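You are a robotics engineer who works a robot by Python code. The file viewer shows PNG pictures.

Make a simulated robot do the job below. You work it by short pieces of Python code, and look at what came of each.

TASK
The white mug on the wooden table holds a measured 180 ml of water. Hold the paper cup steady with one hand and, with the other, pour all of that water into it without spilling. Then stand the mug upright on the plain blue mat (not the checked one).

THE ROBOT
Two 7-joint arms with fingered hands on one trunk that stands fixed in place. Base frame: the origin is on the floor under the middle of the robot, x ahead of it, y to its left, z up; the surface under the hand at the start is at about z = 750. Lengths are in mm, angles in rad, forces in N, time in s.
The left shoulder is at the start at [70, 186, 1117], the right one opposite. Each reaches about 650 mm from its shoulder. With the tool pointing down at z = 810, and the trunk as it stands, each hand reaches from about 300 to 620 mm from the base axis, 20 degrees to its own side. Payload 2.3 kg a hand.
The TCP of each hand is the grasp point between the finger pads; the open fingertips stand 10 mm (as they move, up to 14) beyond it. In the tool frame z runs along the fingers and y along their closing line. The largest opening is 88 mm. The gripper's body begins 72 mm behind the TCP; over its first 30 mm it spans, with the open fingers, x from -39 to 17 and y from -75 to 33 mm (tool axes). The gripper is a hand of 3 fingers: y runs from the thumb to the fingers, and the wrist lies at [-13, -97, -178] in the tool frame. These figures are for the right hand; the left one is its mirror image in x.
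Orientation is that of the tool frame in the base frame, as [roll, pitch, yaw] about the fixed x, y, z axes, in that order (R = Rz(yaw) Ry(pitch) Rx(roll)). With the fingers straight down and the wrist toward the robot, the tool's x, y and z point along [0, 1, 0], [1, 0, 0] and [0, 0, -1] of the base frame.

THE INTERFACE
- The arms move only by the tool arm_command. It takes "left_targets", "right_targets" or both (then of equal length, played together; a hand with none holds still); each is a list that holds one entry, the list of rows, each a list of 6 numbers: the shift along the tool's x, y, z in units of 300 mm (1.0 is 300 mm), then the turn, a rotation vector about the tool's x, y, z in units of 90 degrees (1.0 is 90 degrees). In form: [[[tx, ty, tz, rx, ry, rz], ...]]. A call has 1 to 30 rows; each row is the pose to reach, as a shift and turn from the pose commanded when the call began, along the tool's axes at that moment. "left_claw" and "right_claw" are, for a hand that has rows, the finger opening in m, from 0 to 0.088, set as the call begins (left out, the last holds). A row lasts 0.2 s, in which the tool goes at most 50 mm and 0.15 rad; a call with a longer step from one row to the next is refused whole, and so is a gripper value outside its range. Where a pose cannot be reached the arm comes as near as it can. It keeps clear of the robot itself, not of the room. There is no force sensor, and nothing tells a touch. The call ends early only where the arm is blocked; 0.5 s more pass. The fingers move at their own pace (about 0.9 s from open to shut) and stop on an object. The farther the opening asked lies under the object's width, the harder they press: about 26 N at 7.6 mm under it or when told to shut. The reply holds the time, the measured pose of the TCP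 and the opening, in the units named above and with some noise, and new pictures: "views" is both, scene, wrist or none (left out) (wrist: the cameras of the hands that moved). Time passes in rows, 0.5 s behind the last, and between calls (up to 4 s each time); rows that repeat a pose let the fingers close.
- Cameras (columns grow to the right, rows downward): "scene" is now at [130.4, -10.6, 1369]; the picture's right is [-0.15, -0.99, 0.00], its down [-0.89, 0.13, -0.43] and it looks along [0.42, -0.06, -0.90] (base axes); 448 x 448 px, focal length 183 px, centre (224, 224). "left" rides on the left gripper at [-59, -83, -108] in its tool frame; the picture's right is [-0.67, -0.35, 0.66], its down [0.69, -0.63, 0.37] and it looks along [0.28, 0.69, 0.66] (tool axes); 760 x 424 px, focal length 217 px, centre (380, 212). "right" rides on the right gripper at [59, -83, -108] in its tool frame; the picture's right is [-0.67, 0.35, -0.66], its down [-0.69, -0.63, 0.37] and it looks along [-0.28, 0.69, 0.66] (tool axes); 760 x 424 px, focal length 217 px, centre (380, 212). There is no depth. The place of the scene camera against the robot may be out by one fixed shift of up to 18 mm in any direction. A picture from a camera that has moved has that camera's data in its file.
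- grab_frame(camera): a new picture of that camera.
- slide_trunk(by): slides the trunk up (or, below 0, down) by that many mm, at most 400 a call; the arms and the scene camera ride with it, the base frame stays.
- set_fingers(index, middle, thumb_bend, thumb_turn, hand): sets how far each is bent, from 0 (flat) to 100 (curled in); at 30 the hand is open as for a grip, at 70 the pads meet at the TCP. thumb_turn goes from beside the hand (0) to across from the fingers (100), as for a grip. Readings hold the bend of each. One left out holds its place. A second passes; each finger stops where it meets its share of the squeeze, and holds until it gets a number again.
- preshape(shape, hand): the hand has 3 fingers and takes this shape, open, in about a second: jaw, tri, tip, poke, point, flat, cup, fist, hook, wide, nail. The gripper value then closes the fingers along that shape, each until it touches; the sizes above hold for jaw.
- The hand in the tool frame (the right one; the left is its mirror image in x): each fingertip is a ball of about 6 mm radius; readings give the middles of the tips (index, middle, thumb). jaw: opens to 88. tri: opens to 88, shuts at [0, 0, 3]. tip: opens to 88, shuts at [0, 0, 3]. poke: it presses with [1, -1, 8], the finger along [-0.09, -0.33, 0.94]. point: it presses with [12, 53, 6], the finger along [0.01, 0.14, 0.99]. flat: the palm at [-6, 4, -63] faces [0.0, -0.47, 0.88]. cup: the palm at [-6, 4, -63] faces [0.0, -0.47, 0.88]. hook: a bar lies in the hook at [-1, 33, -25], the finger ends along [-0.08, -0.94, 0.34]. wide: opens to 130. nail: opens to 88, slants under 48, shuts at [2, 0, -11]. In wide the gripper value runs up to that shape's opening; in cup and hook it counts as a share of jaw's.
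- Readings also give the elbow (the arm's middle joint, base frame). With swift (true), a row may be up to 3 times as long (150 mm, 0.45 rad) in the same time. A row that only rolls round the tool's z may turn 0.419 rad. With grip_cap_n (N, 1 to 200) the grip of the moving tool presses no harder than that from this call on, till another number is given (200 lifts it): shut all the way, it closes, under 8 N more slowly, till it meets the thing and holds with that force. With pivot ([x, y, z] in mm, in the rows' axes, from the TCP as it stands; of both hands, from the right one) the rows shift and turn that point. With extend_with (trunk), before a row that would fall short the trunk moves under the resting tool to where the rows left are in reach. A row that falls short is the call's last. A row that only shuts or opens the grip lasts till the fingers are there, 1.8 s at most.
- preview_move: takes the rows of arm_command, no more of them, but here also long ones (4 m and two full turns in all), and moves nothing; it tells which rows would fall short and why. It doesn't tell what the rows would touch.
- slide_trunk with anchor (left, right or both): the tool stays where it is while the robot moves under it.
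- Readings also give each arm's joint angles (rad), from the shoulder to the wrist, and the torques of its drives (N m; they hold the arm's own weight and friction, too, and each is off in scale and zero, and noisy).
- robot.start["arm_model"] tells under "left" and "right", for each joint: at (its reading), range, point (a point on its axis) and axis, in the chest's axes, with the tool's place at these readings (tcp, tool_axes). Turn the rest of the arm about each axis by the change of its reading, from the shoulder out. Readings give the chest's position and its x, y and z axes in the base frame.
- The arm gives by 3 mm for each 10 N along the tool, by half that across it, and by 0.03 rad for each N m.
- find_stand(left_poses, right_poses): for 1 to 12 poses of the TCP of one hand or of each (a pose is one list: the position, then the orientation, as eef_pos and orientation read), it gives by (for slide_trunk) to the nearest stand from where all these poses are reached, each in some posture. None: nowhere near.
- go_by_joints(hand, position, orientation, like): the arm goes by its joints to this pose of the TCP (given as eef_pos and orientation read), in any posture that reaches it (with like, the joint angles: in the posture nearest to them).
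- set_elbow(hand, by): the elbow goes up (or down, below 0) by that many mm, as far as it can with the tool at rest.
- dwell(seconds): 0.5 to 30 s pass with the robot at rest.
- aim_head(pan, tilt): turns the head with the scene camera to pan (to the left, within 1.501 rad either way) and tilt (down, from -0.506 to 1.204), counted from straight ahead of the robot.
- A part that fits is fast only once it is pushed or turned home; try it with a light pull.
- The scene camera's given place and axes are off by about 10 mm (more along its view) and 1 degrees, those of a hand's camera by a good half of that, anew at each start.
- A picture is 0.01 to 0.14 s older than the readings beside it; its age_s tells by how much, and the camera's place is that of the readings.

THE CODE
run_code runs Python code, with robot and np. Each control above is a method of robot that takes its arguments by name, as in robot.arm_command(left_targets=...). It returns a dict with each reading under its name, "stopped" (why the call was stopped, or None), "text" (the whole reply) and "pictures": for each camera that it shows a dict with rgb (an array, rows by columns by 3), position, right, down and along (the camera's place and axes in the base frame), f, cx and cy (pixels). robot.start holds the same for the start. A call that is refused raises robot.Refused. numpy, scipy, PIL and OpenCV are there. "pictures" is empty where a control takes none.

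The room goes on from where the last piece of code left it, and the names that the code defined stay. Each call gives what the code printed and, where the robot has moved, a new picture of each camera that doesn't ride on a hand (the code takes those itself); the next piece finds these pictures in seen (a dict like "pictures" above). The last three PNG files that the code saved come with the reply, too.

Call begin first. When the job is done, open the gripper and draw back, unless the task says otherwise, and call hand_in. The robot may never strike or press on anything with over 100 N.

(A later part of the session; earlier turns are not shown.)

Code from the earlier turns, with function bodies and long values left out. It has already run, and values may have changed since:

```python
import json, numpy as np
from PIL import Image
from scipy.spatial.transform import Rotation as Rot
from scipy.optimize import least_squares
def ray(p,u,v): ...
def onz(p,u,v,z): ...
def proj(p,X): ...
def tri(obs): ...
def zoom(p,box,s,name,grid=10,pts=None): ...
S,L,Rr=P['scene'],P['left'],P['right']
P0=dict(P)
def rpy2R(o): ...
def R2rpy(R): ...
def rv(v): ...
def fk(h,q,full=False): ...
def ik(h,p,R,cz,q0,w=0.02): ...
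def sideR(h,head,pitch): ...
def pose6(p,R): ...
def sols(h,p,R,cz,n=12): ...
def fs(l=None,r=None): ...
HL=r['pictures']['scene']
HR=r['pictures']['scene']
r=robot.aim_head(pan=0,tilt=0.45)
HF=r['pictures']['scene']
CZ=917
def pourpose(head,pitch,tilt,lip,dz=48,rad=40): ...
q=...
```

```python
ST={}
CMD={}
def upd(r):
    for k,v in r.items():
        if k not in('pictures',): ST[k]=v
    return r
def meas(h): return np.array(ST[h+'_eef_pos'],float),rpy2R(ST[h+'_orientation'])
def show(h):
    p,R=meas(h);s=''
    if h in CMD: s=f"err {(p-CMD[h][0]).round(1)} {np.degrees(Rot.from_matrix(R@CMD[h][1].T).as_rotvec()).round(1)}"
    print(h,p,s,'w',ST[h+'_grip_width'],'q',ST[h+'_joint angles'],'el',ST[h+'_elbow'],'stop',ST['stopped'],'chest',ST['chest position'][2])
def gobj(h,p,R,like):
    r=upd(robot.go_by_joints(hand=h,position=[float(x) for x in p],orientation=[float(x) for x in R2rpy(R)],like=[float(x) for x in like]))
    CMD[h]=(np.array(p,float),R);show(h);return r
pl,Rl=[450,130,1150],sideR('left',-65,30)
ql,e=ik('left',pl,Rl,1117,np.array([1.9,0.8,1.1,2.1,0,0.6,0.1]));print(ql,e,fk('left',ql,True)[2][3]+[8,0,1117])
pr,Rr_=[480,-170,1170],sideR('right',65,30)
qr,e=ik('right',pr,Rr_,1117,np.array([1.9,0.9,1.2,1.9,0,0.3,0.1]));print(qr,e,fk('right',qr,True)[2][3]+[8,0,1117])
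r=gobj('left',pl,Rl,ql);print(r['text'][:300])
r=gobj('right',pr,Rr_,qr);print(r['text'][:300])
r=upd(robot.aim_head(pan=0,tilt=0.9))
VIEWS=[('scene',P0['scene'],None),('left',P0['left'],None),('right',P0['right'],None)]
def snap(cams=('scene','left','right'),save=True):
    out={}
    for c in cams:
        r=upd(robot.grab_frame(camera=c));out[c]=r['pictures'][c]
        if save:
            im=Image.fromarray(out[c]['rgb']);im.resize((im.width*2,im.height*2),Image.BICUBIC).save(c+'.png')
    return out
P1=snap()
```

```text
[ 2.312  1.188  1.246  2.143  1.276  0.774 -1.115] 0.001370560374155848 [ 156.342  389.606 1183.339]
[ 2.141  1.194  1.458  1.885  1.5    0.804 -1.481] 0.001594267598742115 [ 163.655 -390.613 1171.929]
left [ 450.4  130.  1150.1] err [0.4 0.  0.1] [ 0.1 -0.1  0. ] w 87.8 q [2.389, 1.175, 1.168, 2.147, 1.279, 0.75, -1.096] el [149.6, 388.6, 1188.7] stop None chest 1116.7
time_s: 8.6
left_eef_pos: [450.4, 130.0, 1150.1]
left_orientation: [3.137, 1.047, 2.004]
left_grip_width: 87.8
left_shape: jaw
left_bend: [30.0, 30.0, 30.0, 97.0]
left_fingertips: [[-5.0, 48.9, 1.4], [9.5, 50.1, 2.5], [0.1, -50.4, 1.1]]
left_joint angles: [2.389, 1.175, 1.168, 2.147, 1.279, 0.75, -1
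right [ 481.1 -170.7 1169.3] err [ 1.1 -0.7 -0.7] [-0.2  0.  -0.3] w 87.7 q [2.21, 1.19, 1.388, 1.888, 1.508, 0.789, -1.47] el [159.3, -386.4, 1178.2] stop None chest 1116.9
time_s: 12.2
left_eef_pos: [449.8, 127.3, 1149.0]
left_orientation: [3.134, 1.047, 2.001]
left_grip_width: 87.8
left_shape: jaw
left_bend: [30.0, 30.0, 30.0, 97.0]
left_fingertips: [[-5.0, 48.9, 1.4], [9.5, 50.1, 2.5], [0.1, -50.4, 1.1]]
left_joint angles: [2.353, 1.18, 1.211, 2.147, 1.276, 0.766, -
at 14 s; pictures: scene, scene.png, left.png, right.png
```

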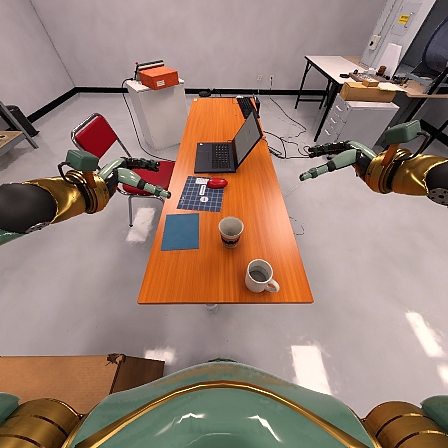

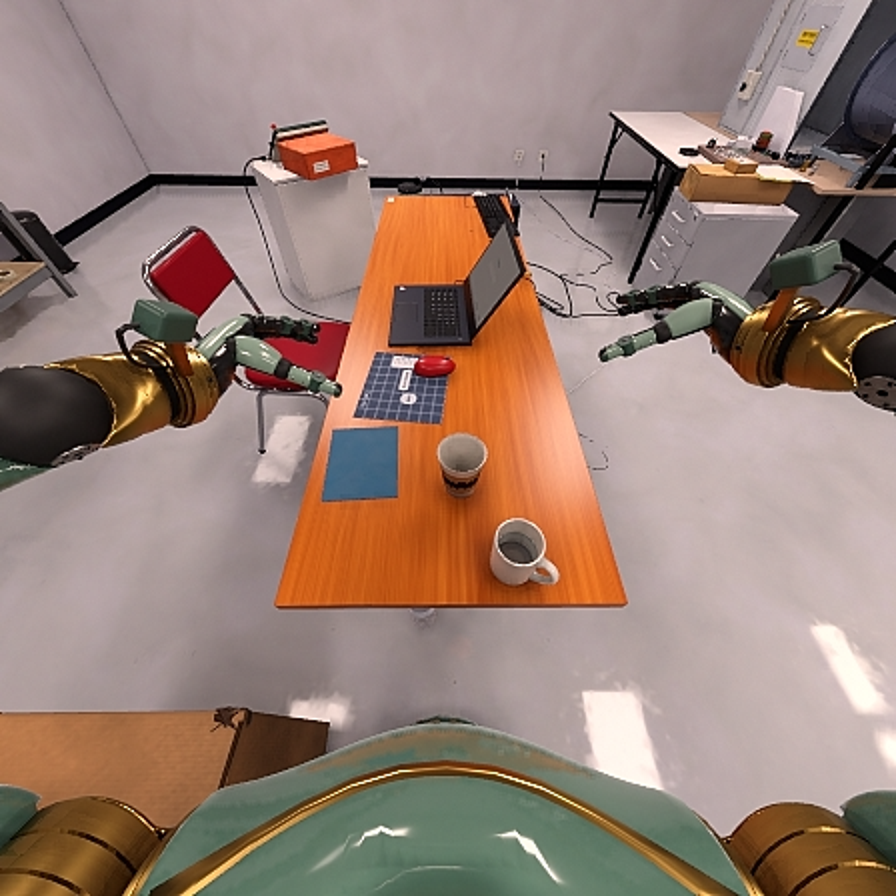

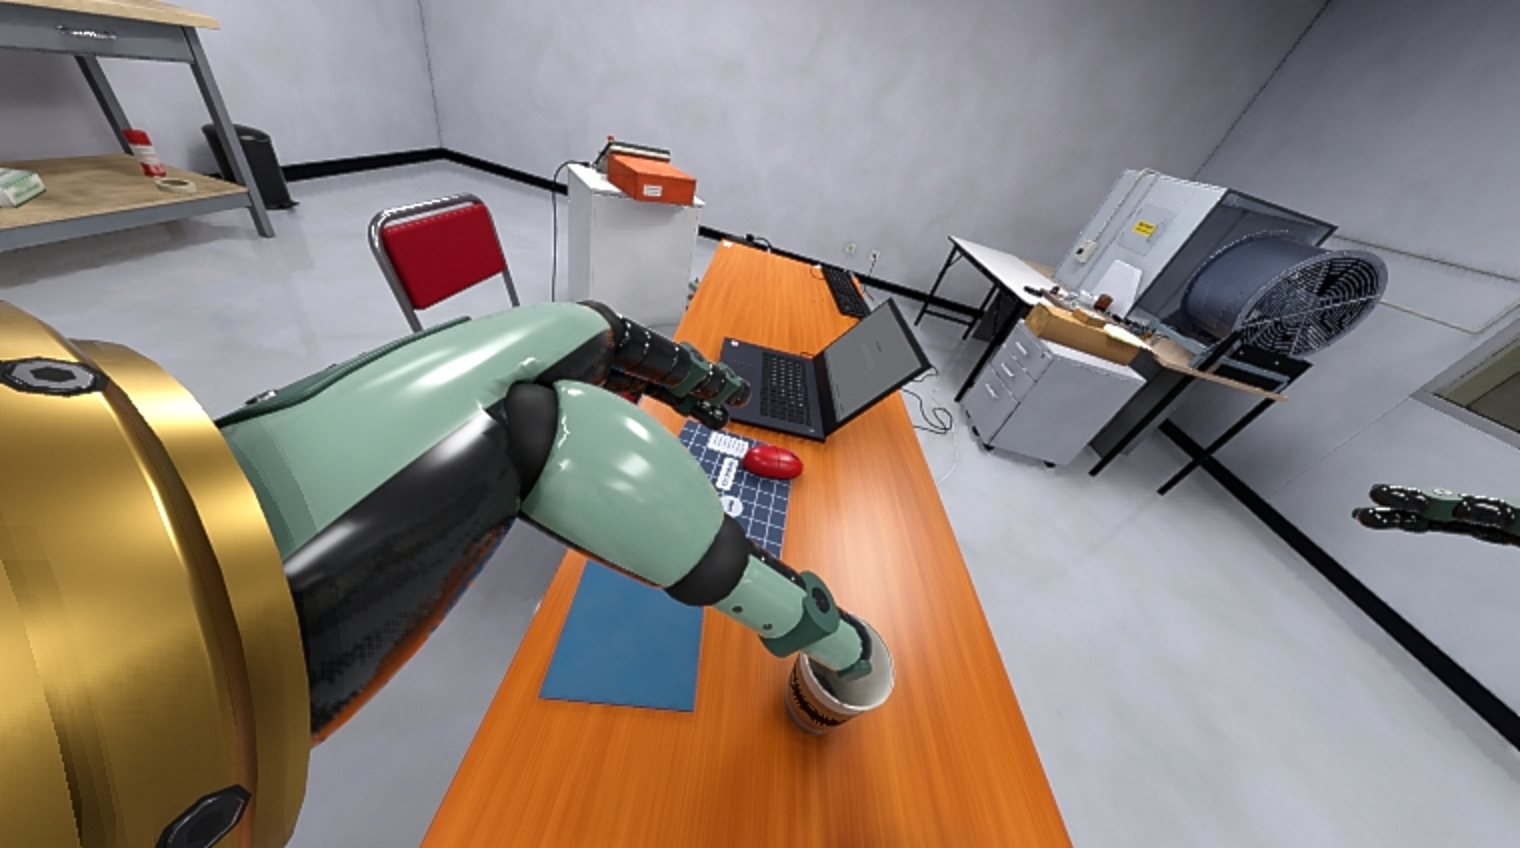

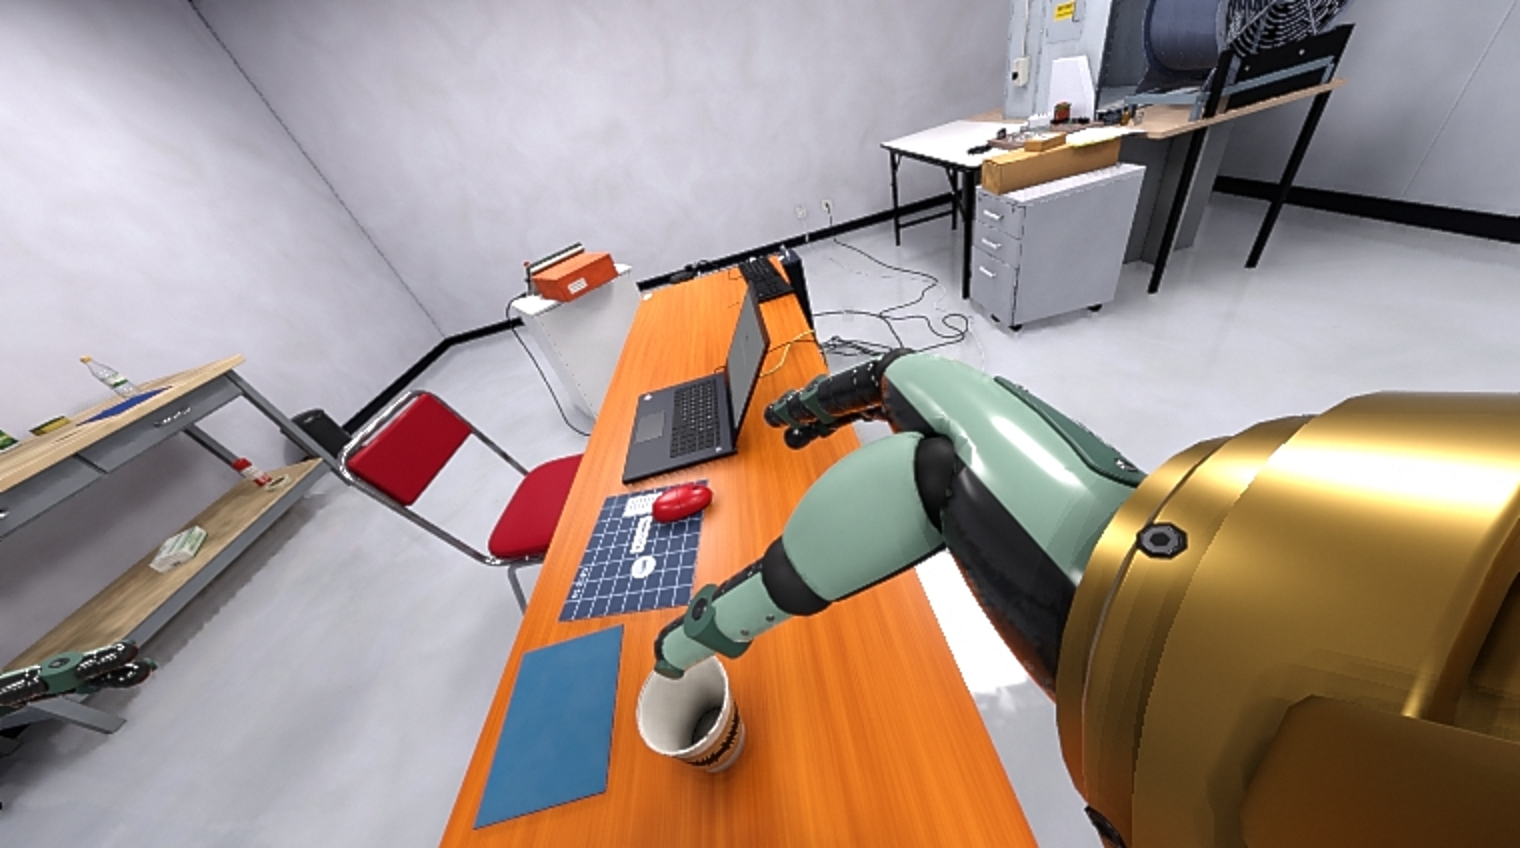

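```python
b=onz(P1['scene'],164,362,0);print('floor corner',b)
for z in (200,300,400,500,600,700): print(z,onz(P1['scene'],124,355,z).round(),onz(S,128,309.5,z).round(),'top box',onz(HL,217/2,493/2,z).round(),onz(HL,307/2,466/2,z).round(),'low box',onz(HL,222/2,445/2,z).round(),onz(HL,226/2,660/2,z).round())
r=robot.aim_head(pan=0.7,tilt=1.15);H2=r['pictures']['scene']
Image.fromarray(H2['rgb']).resize((896,896),Image.BICUBIC).save('a.png')
r=robot.aim_head(pan=1.5,tilt=0.9);H3=r['pictures']['scene']
Image.fromarray(H3['rgb']).resize((896,896),Image.BICUBIC).save('b.png')
```

```text
floor corner [177.478 363.427   0.   ]
200 [203. 528. 200.] [219. 537. 200.] top box [-467. 1080.  200.] [-132. 1084.  200.] low box [-448. 1322.  200.] [-441.  479.  200.]
300 [199. 484. 300.] [212. 490. 300.] top box [-420.  997.  300.] [-113. 1000.  300.] low box [-403. 1219.  300.] [-396.  446.  300.]
400 [194. 439. 400.] [204. 443. 400.] top box [-373.  914.  400.] [-95. 917. 400.] low box [-358. 1115.  400.] [-352.  413.  400.]
500 [190. 395. 500.] [197. 396. 500.] top box [-326.  830.  500.] [-76. 833. 500.] low box [-312. 1011.  500.] [-307.  380.  500.]
600 [186. 350. 600.] [189. 350. 600.] top box [-279.  747.  600.] [-57. 749. 600.] low box [-267.  908.  600.] [-262.  348.  600.]
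700 [181. 306. 700.] [181. 303. 700.] top box [-232.  664.  700.] [-39. 666. 700.] low box [-222.  804.  700.] [-218.  315.  700.]
at 17 s; pictures: scene, a.png, b.png
```

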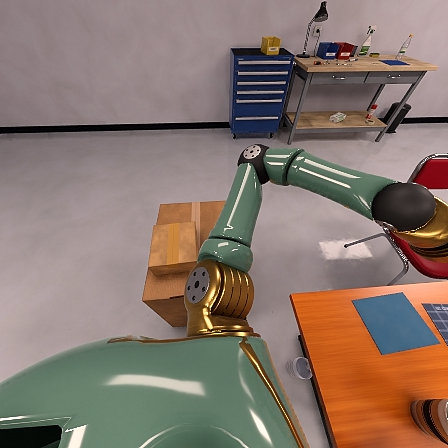

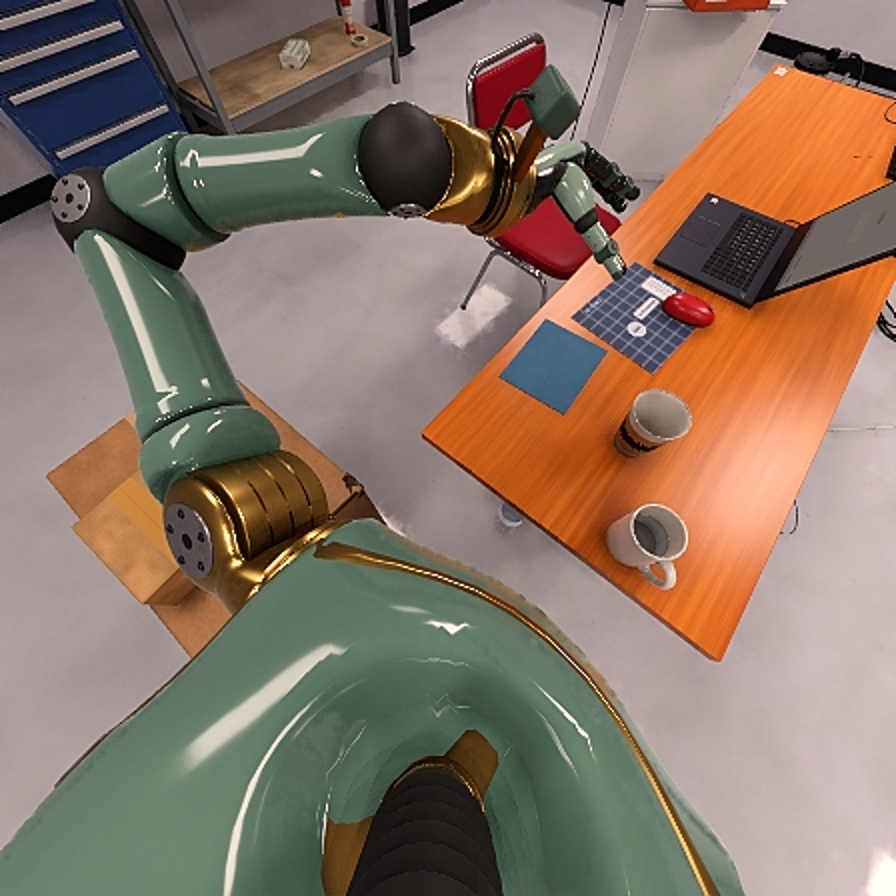

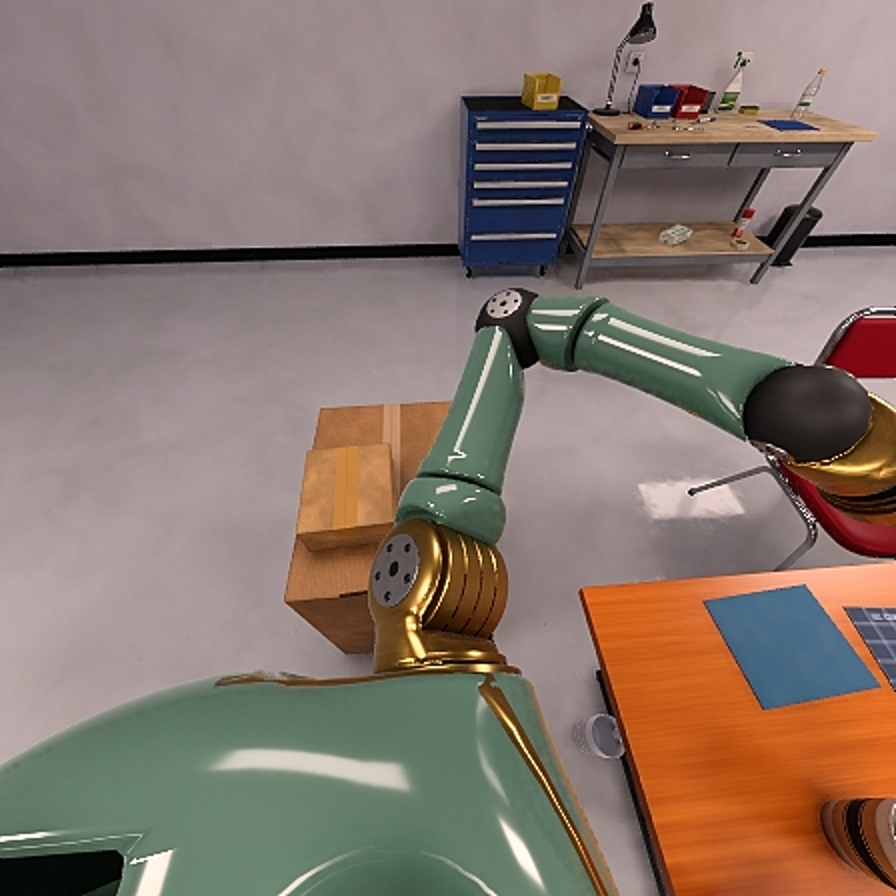

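```python
r=upd(robot.aim_head(pan=0,tilt=0.9))
r=upd(robot.slide_trunk(by=-200))
for h in CMD: CMD[h]=(CMD[h][0]+[0,0,-200],CMD[h][1]);show(h)
P2=snap()
```

```text
left [449.4 128.7 951. ] err [-0.6 -1.3  1. ] [ 0.1 -0.2  0. ] w 87.8 q [2.34, 1.183, 1.22, 2.145, 1.272, 0.766, -1.107] el [153.0, 392.7, 986.0] stop None chest 918.4
right [ 479.6 -168.5  970.7] err [-0.4  1.5  0.7] [0.  0.1 0.2] w 87.7 q [2.176, 1.192, 1.422, 1.885, 1.515, 0.794, -1.487] el [159.2, -391.5, 975.8] stop None chest 918.4
at 22 s; pictures: scene, scene.png, left.png, right.png
```

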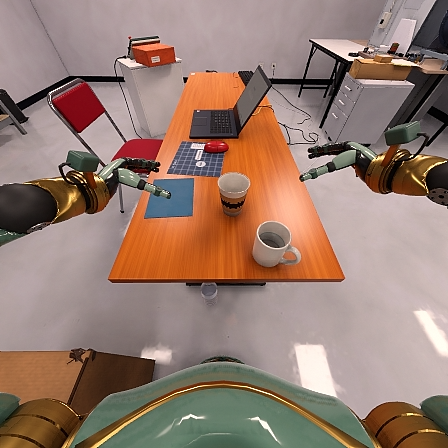

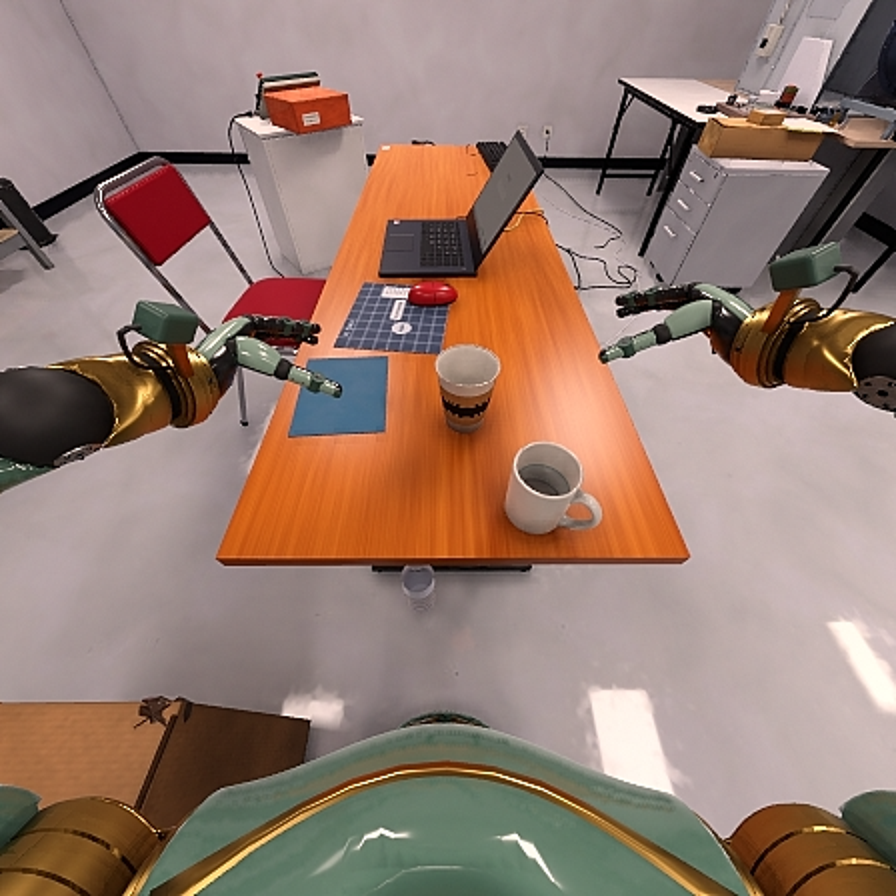

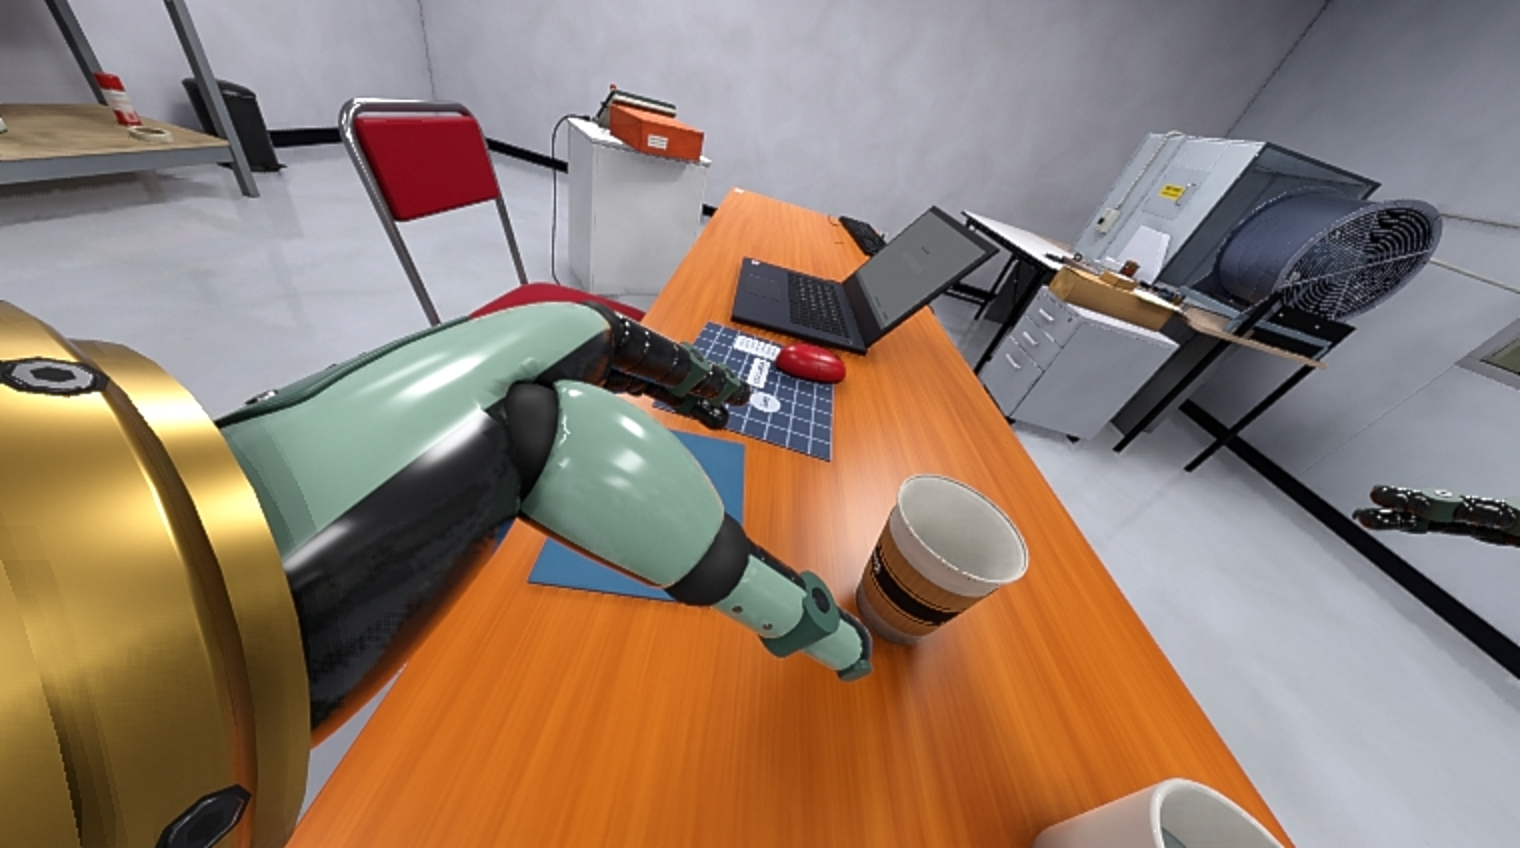

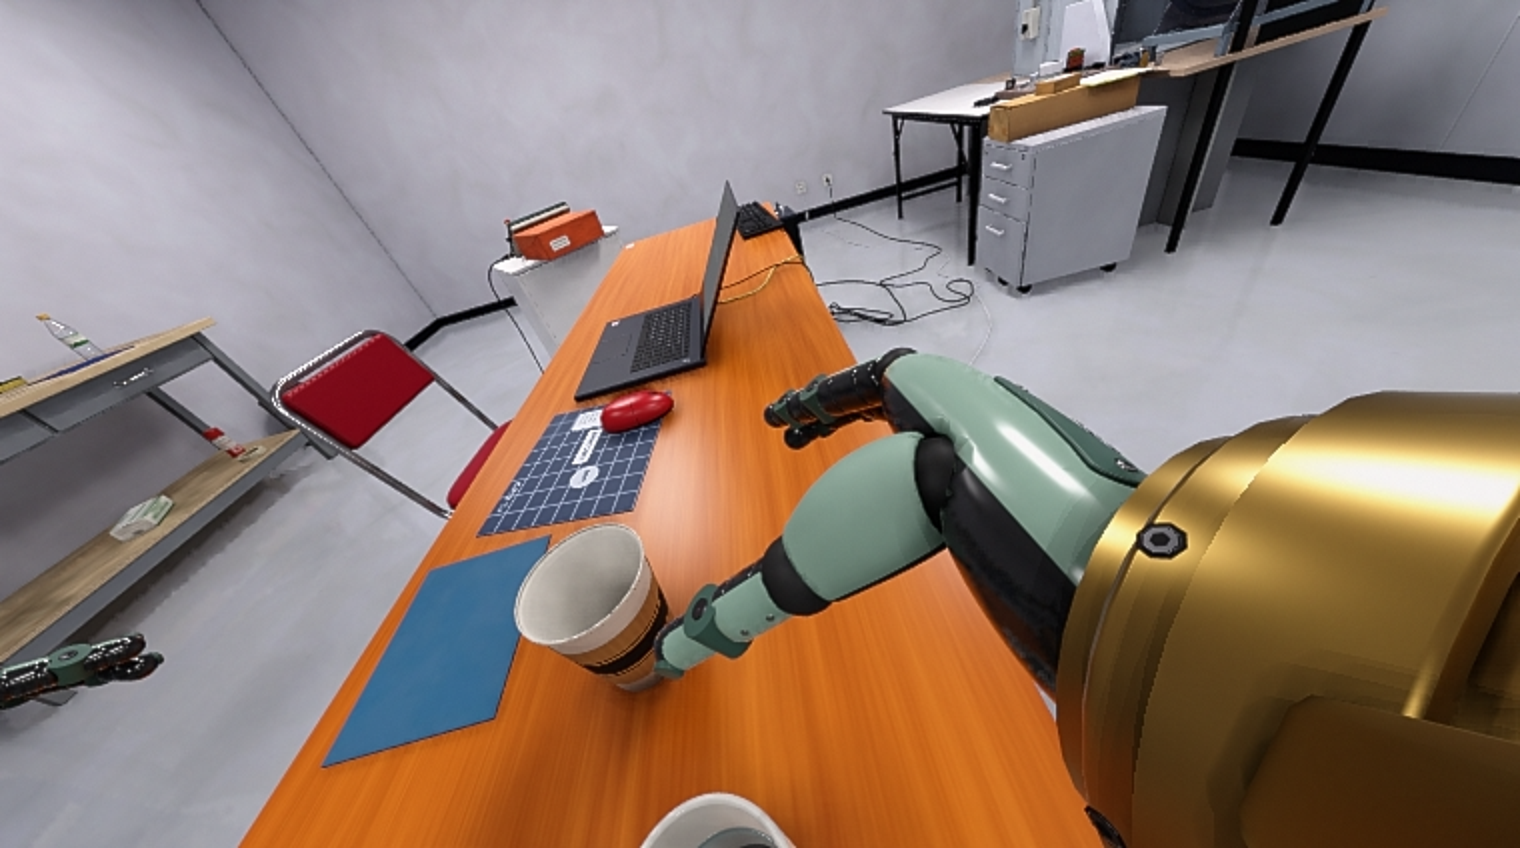

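```python
def rows_for(h,poses):
    p0,R0=CMD[h]
    return [[float(x) for x in np.r_[R0.T@(np.array(p)-p0)/300,Rot.from_matrix(R0.T@R).as_rotvec()/(np.pi/2)]] for p,R in poses]
def play(d,views=None,**kw):
    n=len(next(iter(d.values())));r=None
    for i in range(0,n,30):
        k=dict(kw)
        for h,ps in d.items(): k[h+'_targets']=[rows_for(h,ps[i:i+30])]
        if views and i+30>=n: k['views']=views
        r=upd(robot.arm_command(**k))
        if r['stopped']:
            print('STOPPED',r['stopped'])
            for h in d: CMD[h]=meas(h)
            return r
        for h,ps in d.items(): CMD[h]=(np.array(ps[i:i+30][-1][0],float),ps[i:i+30][-1][1])
    return r
def interp(a,b,n):
    w=Rot.from_matrix(b[1]@a[1].T).as_rotvec();out=[]
    for i in range(1,n+1):
        s=0.5-0.5*np.cos(np.pi*i/n)
        out.append((np.array(a[0])+(np.array(b[0])-np.array(a[0]))*s,rv(w*s)@a[1]))
    return out
def nrows(a,b,v,w):
    return int(max(3,np.ceil(np.linalg.norm(np.array(b[0])-a[0])/(v*0.2)),np.ceil(Rot.from_matrix(b[1]@a[1].T).magnitude()/(w*0.2))))
def move(h,p,R=None,v=80,w=0.3,quiet=False,**kw):
    R=CMD[h][1] if R is None else R
    b=(np.array(p,float),R);n=nrows(CMD[h],b,v,w)
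    r=play({h:interp(CMD[h],b,n)},**kw)
    if not quiet: show(h)
    return r
r=move('left',[393,30,920],sideR('left',-95,20));print(r['text'][-300:])
P3=snap(('scene','left'))
r=move('right',[400,-210,950],sideR('right',85,30))
P3.update(snap(('right',)))
```

```text
left [394.6  29.1 920.5] err [ 1.6 -0.9  0.5] [0.2 0.1 0.2] w 87.8 q [2.128, 1.093, 1.173, 2.185, 1.576, 0.229, -1.525] el [179.6, 376.1, 974.8] stop None chest 918.4
0.52, -0.02]
right_elbow: [160.0, -391.9, 976.3]
left joints allow a turn about the tool's z of: [0.175, -2.618]
trunk travel left (down, up): [-475.0, 365.0]
chest position: [3.9, -0.5, 918.4]
chest axes: [[1.0, 0.0, -0.0041], [0.0, 1.0, 0.0004], [0.0041, -0.0004, 1.0]]
head pan, tilt: [0.0, 0.901]
right [ 400.3 -209.7  948.2] err [ 0.3  0.3 -1.8] [ 0.1 -0.2 -0.1] w 87.7 q [2.122, 1.515, 1.487, 1.874, 2.18, 0.911, -2.334] el [100.5, -412.2, 935.6] stop None chest 918.3
at 26 s; pictures: scene, scene.png, left.png, right.png
```

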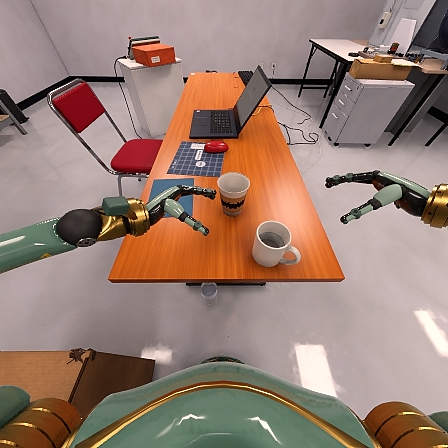

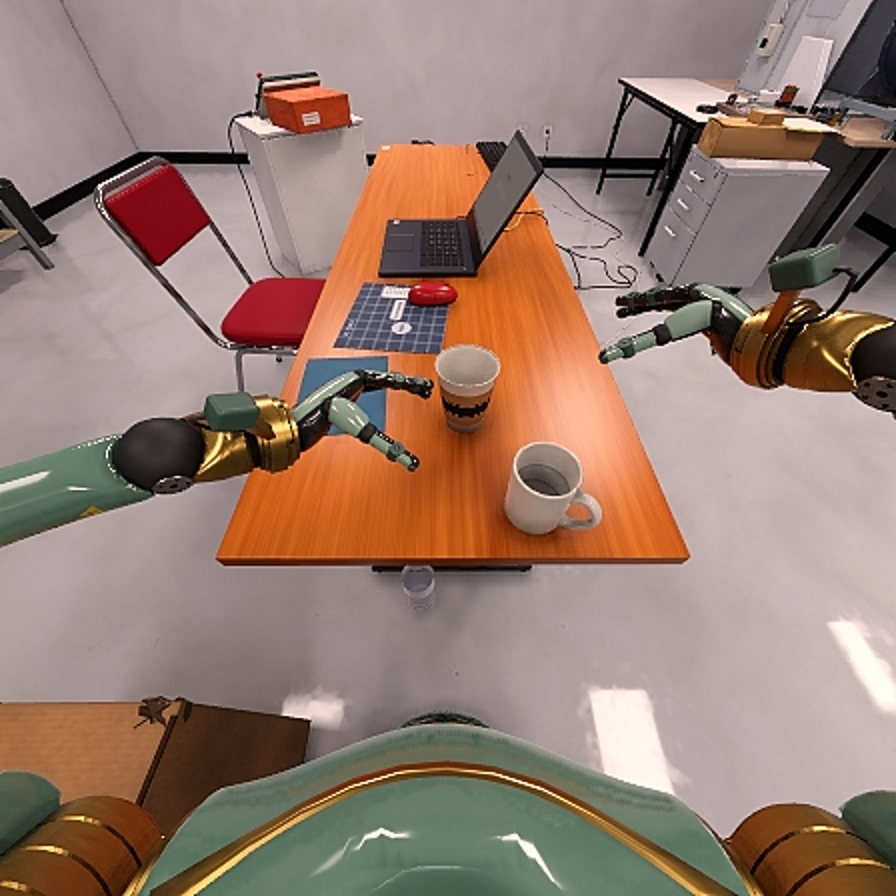

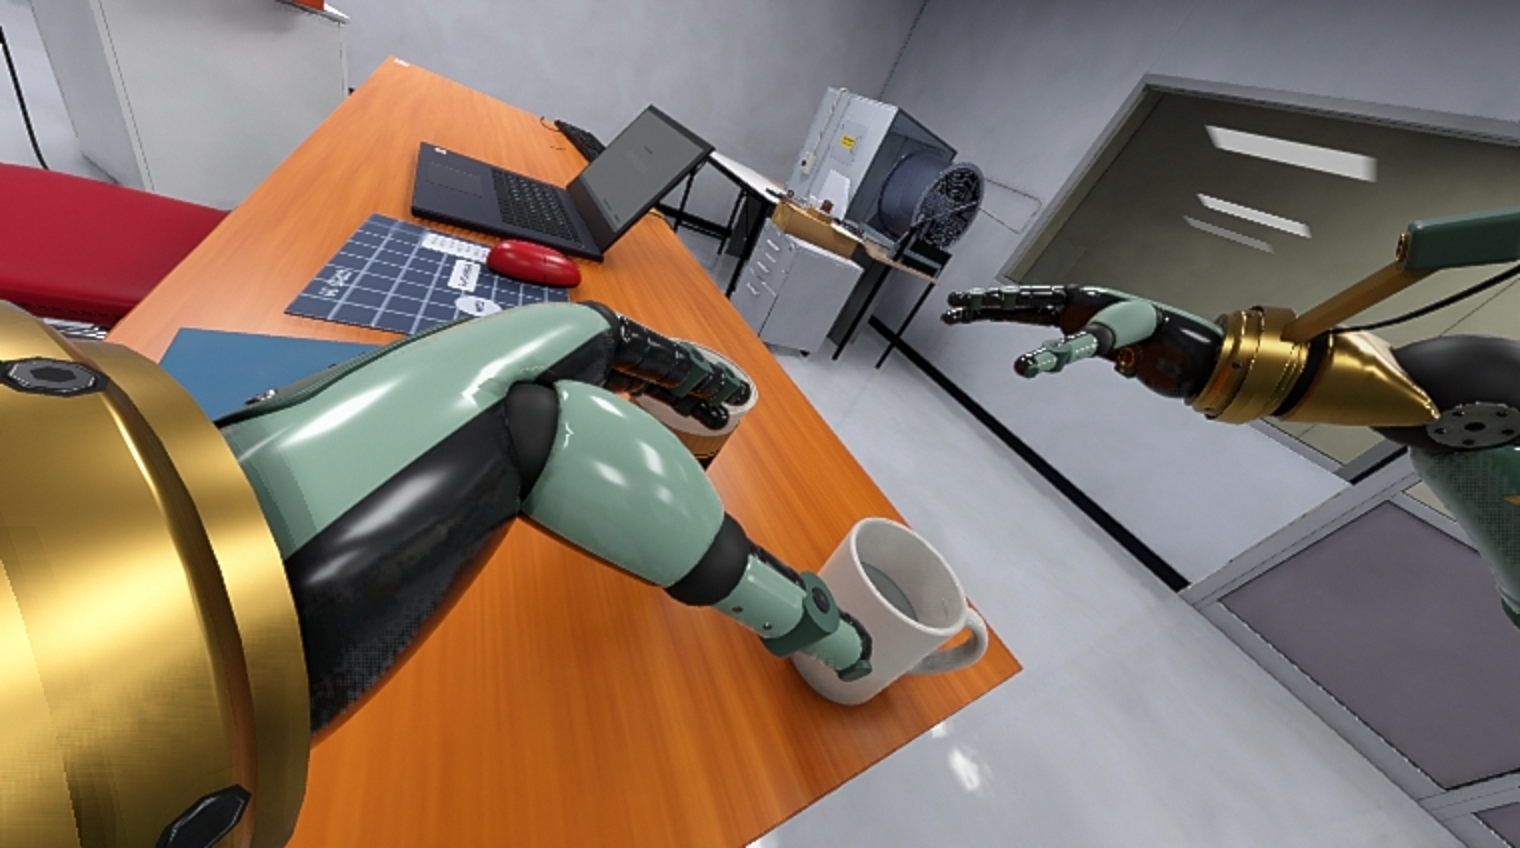

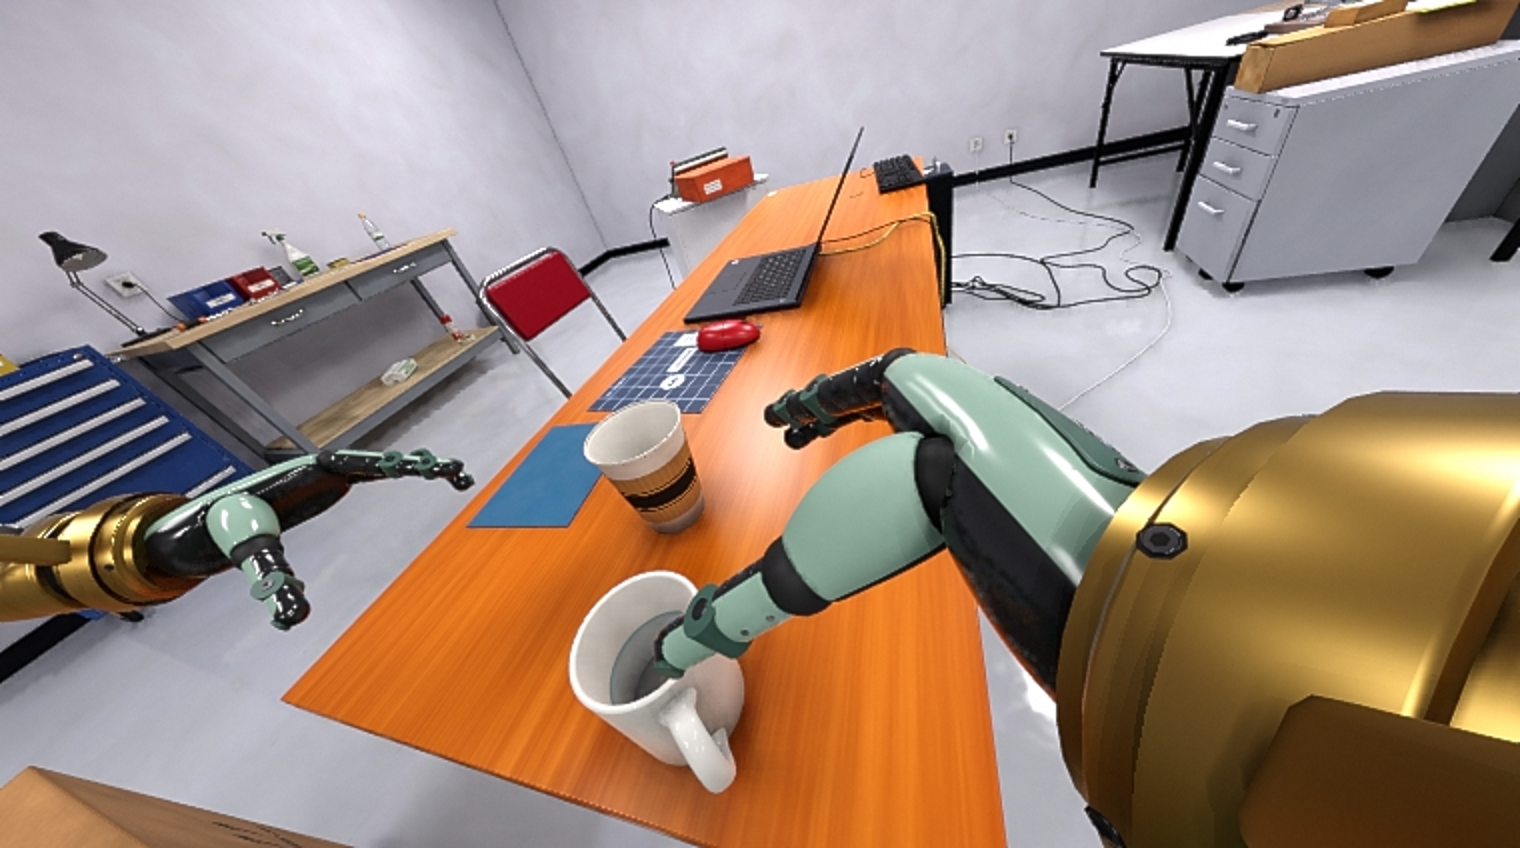

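```python
V={'S0':('scene',P0['scene']),'L0':('left',P0['left']),'R0':('right',P0['right'])}
for i,PP in ((1,P1),(2,P2),(3,P3)):
    V[f'S{i}']=('scene',PP['scene']);V[f'L{i}']=('left',PP['left']);V[f'R{i}']=('right',PP['right'])
V['H2']=('scene',H2);V['H3']=('scene',H3);V['HF']=('scene',HF)
O1={'S0':dict(tNL=(130.3,262.8),tNR=(295.3,239),mFL=(142,174.5),mFR=(176.4,169.2),mNR=(181.8,205.4),mNL=(143.3,212),cNL=(151.3,166.6),cNR=(199.2,165.6),cFL=(157.3,128.2)),
'L0':dict(tNL=(515.5,404),mFL=(412,226),mFR=(453,184),mNR=(513.8,233),mNL=(458,282),cNR=(481,154.5),cNL=(416,207),cFL=(388.5,159)),
'R0':dict(tNR=(262,388.5),mFL=(175,82),mFR=(235,132),mNR=(163.6,175.9),mNL=(71,115),cNL=(205,92.5),cNR=(270,159.8),cFL=(280,78))}
O2={'S1':dict(tNL=(275,604),tNR=(627,603),mFL=(331,429),mFR=(398,427),mNR=(398,497),mNL=(322,501),cNL=(354,417),cNR=(444,424),cFL=(376,352)),
'L1':dict(mNL=(540,696),mNR=(694,711),cFL=(688,420)),
'R1':dict(mNL=(474,828),mNR=(606,793),mFR=(624,625),mFL=(526,654),cNL=(560,621),cFL=(607,497)),
'S2':dict(tNL=(216,558),tNR=(690,558),mFL=(308,359),mFR=(388,356),mNR=(386,431),mNL=(289,436),cNL=(333,347),cNR=(441,353),cFL=(364,283)),
'L2':dict(mNL=(528,580),mFR=(745,444),cNR=(831,460),cFL=(708,322)),
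'R2':dict(mNL=(322,767),mNR=(494,719),mFR=(550,536),mFL=(430,571),cNL=(476,536),cFL=(556,415)),
'L3':dict(mFL=(181,328),cNL=(284,313),cFL=(373,213),tNR=(1023,668)),
'R3':dict(mNL=(467,526),mNR=(568,527),mFL=(549,426),cNL=(586,410),cNR=(701,414),cFL=(666,331),tNL=(281,699)),
'H2':dict(tNL=(422,434),tNR=(721,659),mFL=(547,319),mFR=(607,352),mNR=(564,414),mNL=(499,375),cNL=(571,317),cNR=(652,374)),
'H3':dict(tNL=(581,588),mNL=(704,600),mFL=(805,585),mFR=(880,688),mNR=(764,710)),
'HF':dict(mFL=(321,628),mFR=(392,625),mNR=(386,723),mNL=(295,729),cNL=(345,613),cNR=(440,622),cFL=(375,539))}
OBS=[(v,k,np.array(uv,float)) for v,d in O1.items() for k,uv in d.items()]+[(v,k,np.array(uv)/2) for v,d in O2.items() for k,uv in d.items()]
names=sorted({k for _,k,_ in OBS});vn=list(V)
def corr(p,c,n=None):
    R=np.stack([p['right'],p['down'],p['along']],1);U,_,Vt=np.linalg.svd(R);R=U@Vt
    pos=np.array(p['position'])+R@c[:3];R=R@rv(c[3:6])
    if n is not None: pos=pos+n[:3];R=rv(n[3:])@R
    q=dict(p);q.update(position=pos,right=R[:,0],down=R[:,1],along=R[:,2]);return q
X0=np.array([tri([(V[v][1],*uv) for v,kk,uv in OBS if kk==k])[0] for k in names])
cams=['scene','left','right']
def unpack(x):
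    C=dict(zip(cams,x[:18].reshape(3,6)));sh=x[18:21];zt=x[21];N=dict(zip(vn,x[22:22+6*len(vn)].reshape(-1,6)));X=dict(zip(names,x[22+6*len(vn):].reshape(-1,3)))
    return C,sh,zt,N,X
def camv(v,C,sh,N):
    c,p=V[v];n=N[v].copy()
    if c=='scene': n[:3]+=sh
    return corr(p,C[c],n)
def res(x):
    C,sh,zt,N,X=unpack(x);cv={v:camv(v,C,sh,N) for v in vn}
    r=[(proj(cv[v],X[k])-uv)/0.4 for v,k,uv in OBS]
    r+=[C['scene']/np.array([8,8,10,.015,.015,.015]),C['left']/np.array([4,4,5,.01,.01,.01]),C['right']/np.array([4,4,5,.01,.01,.01]),sh/9]
    r+=[N[v]/np.array([.5,.5,.5,.002,.002,.002]) for v in vn]
    r+=[np.array([(X[k][2]-zt-(0 if k[0]=='t' else 1.5))/1.0 for k in names])]
    return np.concatenate(r)
x0=np.r_[np.zeros(21),750,np.zeros(6*len(vn)),X0.ravel()]
s=least_squares(res,x0,loss='soft_l1',x_scale='jac')
C,SH,ZT,N,X=unpack(s.x)
print(C,SH,ZT);[print(k,v) for k,v in X.items()]
e=s.fun[:2*len(OBS)].reshape(-1,2)*0.4;print('rms',np.sqrt((e**2).mean()));print([(OBS[i][:2],e[i].round(1)) for i in range(len(OBS)) if np.abs(e[i]).max()>0.8])
cov=np.linalg.inv(s.jac.T@s.jac);print(np.sqrt(np.diag(cov))[:22])
CV={v:camv(v,C,SH,N) for v in vn}
```

```text
{'scene': array([ 5.132,  6.455, -6.54 ,  0.006,  0.003, -0.011]), 'left': array([-0.498,  4.587,  4.599, -0.012,  0.   , -0.007]), 'right': array([-0.911, -5.173, -7.871, -0.014,  0.004,  0.001])} [ 7.269  9.34  -5.717] 752.7961751597918
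cFL [984.92  202.322 754.383]
cNL [737.973 224.177 754.232]
cNR [719.356  17.258 753.808]
mFL [699.012 263.118 754.793]
mFR [709.231 115.424 754.762]
mNL [512.15  248.054 754.873]
mNR [523.372 100.507 753.971]
tNL [318.803 282.023 752.532]
tNR [ 327.407 -296.637  752.378]
rms 0.3391778481644254
[(('R0', 'mFL'), array([-1. , -0.1])), (('S1', 'mFL'), array([1.2, 0.1])), (('S1', 'cNR'), array([-1.2,  0. ])), (('S2', 'tNR'), array([-0. , -0.9])), (('R3', 'mFL'), array([1.9, 0.2])), (('H2', 'tNL'), array([-0. , -0.8]))]
[2.357 2.758 2.854 0.003 0.003 0.002 1.776 1.725 2.321 0.003 0.003 0.003 2.035 2.282 2.626 0.003 0.003 0.003 3.259 2.277 3.809 2.09 ]
at 26 s; pictures: none, as the robot has not moved
```

```python
def cal(c,p):
    return corr(p,C[c],np.r_[SH,0,0,0] if c=='scene' else None)
def circ(c,r,n=72,R=np.eye(3)):
    a=np.linspace(0,2*np.pi,n,endpoint=False);return np.array(c)+(np.stack([r*np.cos(a),r*np.sin(a),0*a],1))@R.T
from scipy.ndimage import map_coordinates,gaussian_filter
def ridge_pts(p,c,r,rng_=3.0,n=72):
    g=gaussian_filter(p['rgb'].astype(float).min(2),0.6)
    uv=proj(p,circ(c,r,n));t=np.roll(uv,-1,0)-np.roll(uv,1,0);nn=np.stack([t[:,1],-t[:,0]],1);nn/=np.linalg.norm(nn,axis=1)[:,None]
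    nn*=np.sign(((uv-uv.mean(0))*nn).sum(1))[:,None]
    return uv,nn
def sat(p):
    a=p['rgb'].astype(float);return gaussian_filter((a[...,0]-a[...,2])/(a[...,0]+a[...,2]+20),0.5)
print('mug',tri([(CV['S2'],547/2,469/2),(CV['R0'],206,297.5),(CV['S0'],244,218),(CV['L3'],908/2,576/2)]))
print('cup',tri([(CV['S2'],468/2,366/2),(CV['R0'],243,189),(CV['L0'],555,144),(CV['L2'],962/2,528/2),(CV['R2'],579/2,584/2),(CV['R3'],632/2,432/2)]))
zoom(CV['L3'],(385,245,510,365),8,'a.png');zoom(CV['R3'],(270,270,390,405),8,'b.png');zoom(CV['S2'],(205,160,315,280),9,'c.png')
```

```text
mug (array([ 388.437, -110.146,  846.203]), [[0.2, 0.5], [0.2, -0.5], [-0.1, 0.2], [0.1, -1.1]])
cup (array([549.654, -24.077, 862.768]), [[0.2, 0.0], [0.3, 1.1], [-1.6, 1.5], [0.9, -1.1], [0.3, -0.7], [-0.6, 0.4]])
at 26 s; pictures: a.png, b.png, c.png
```

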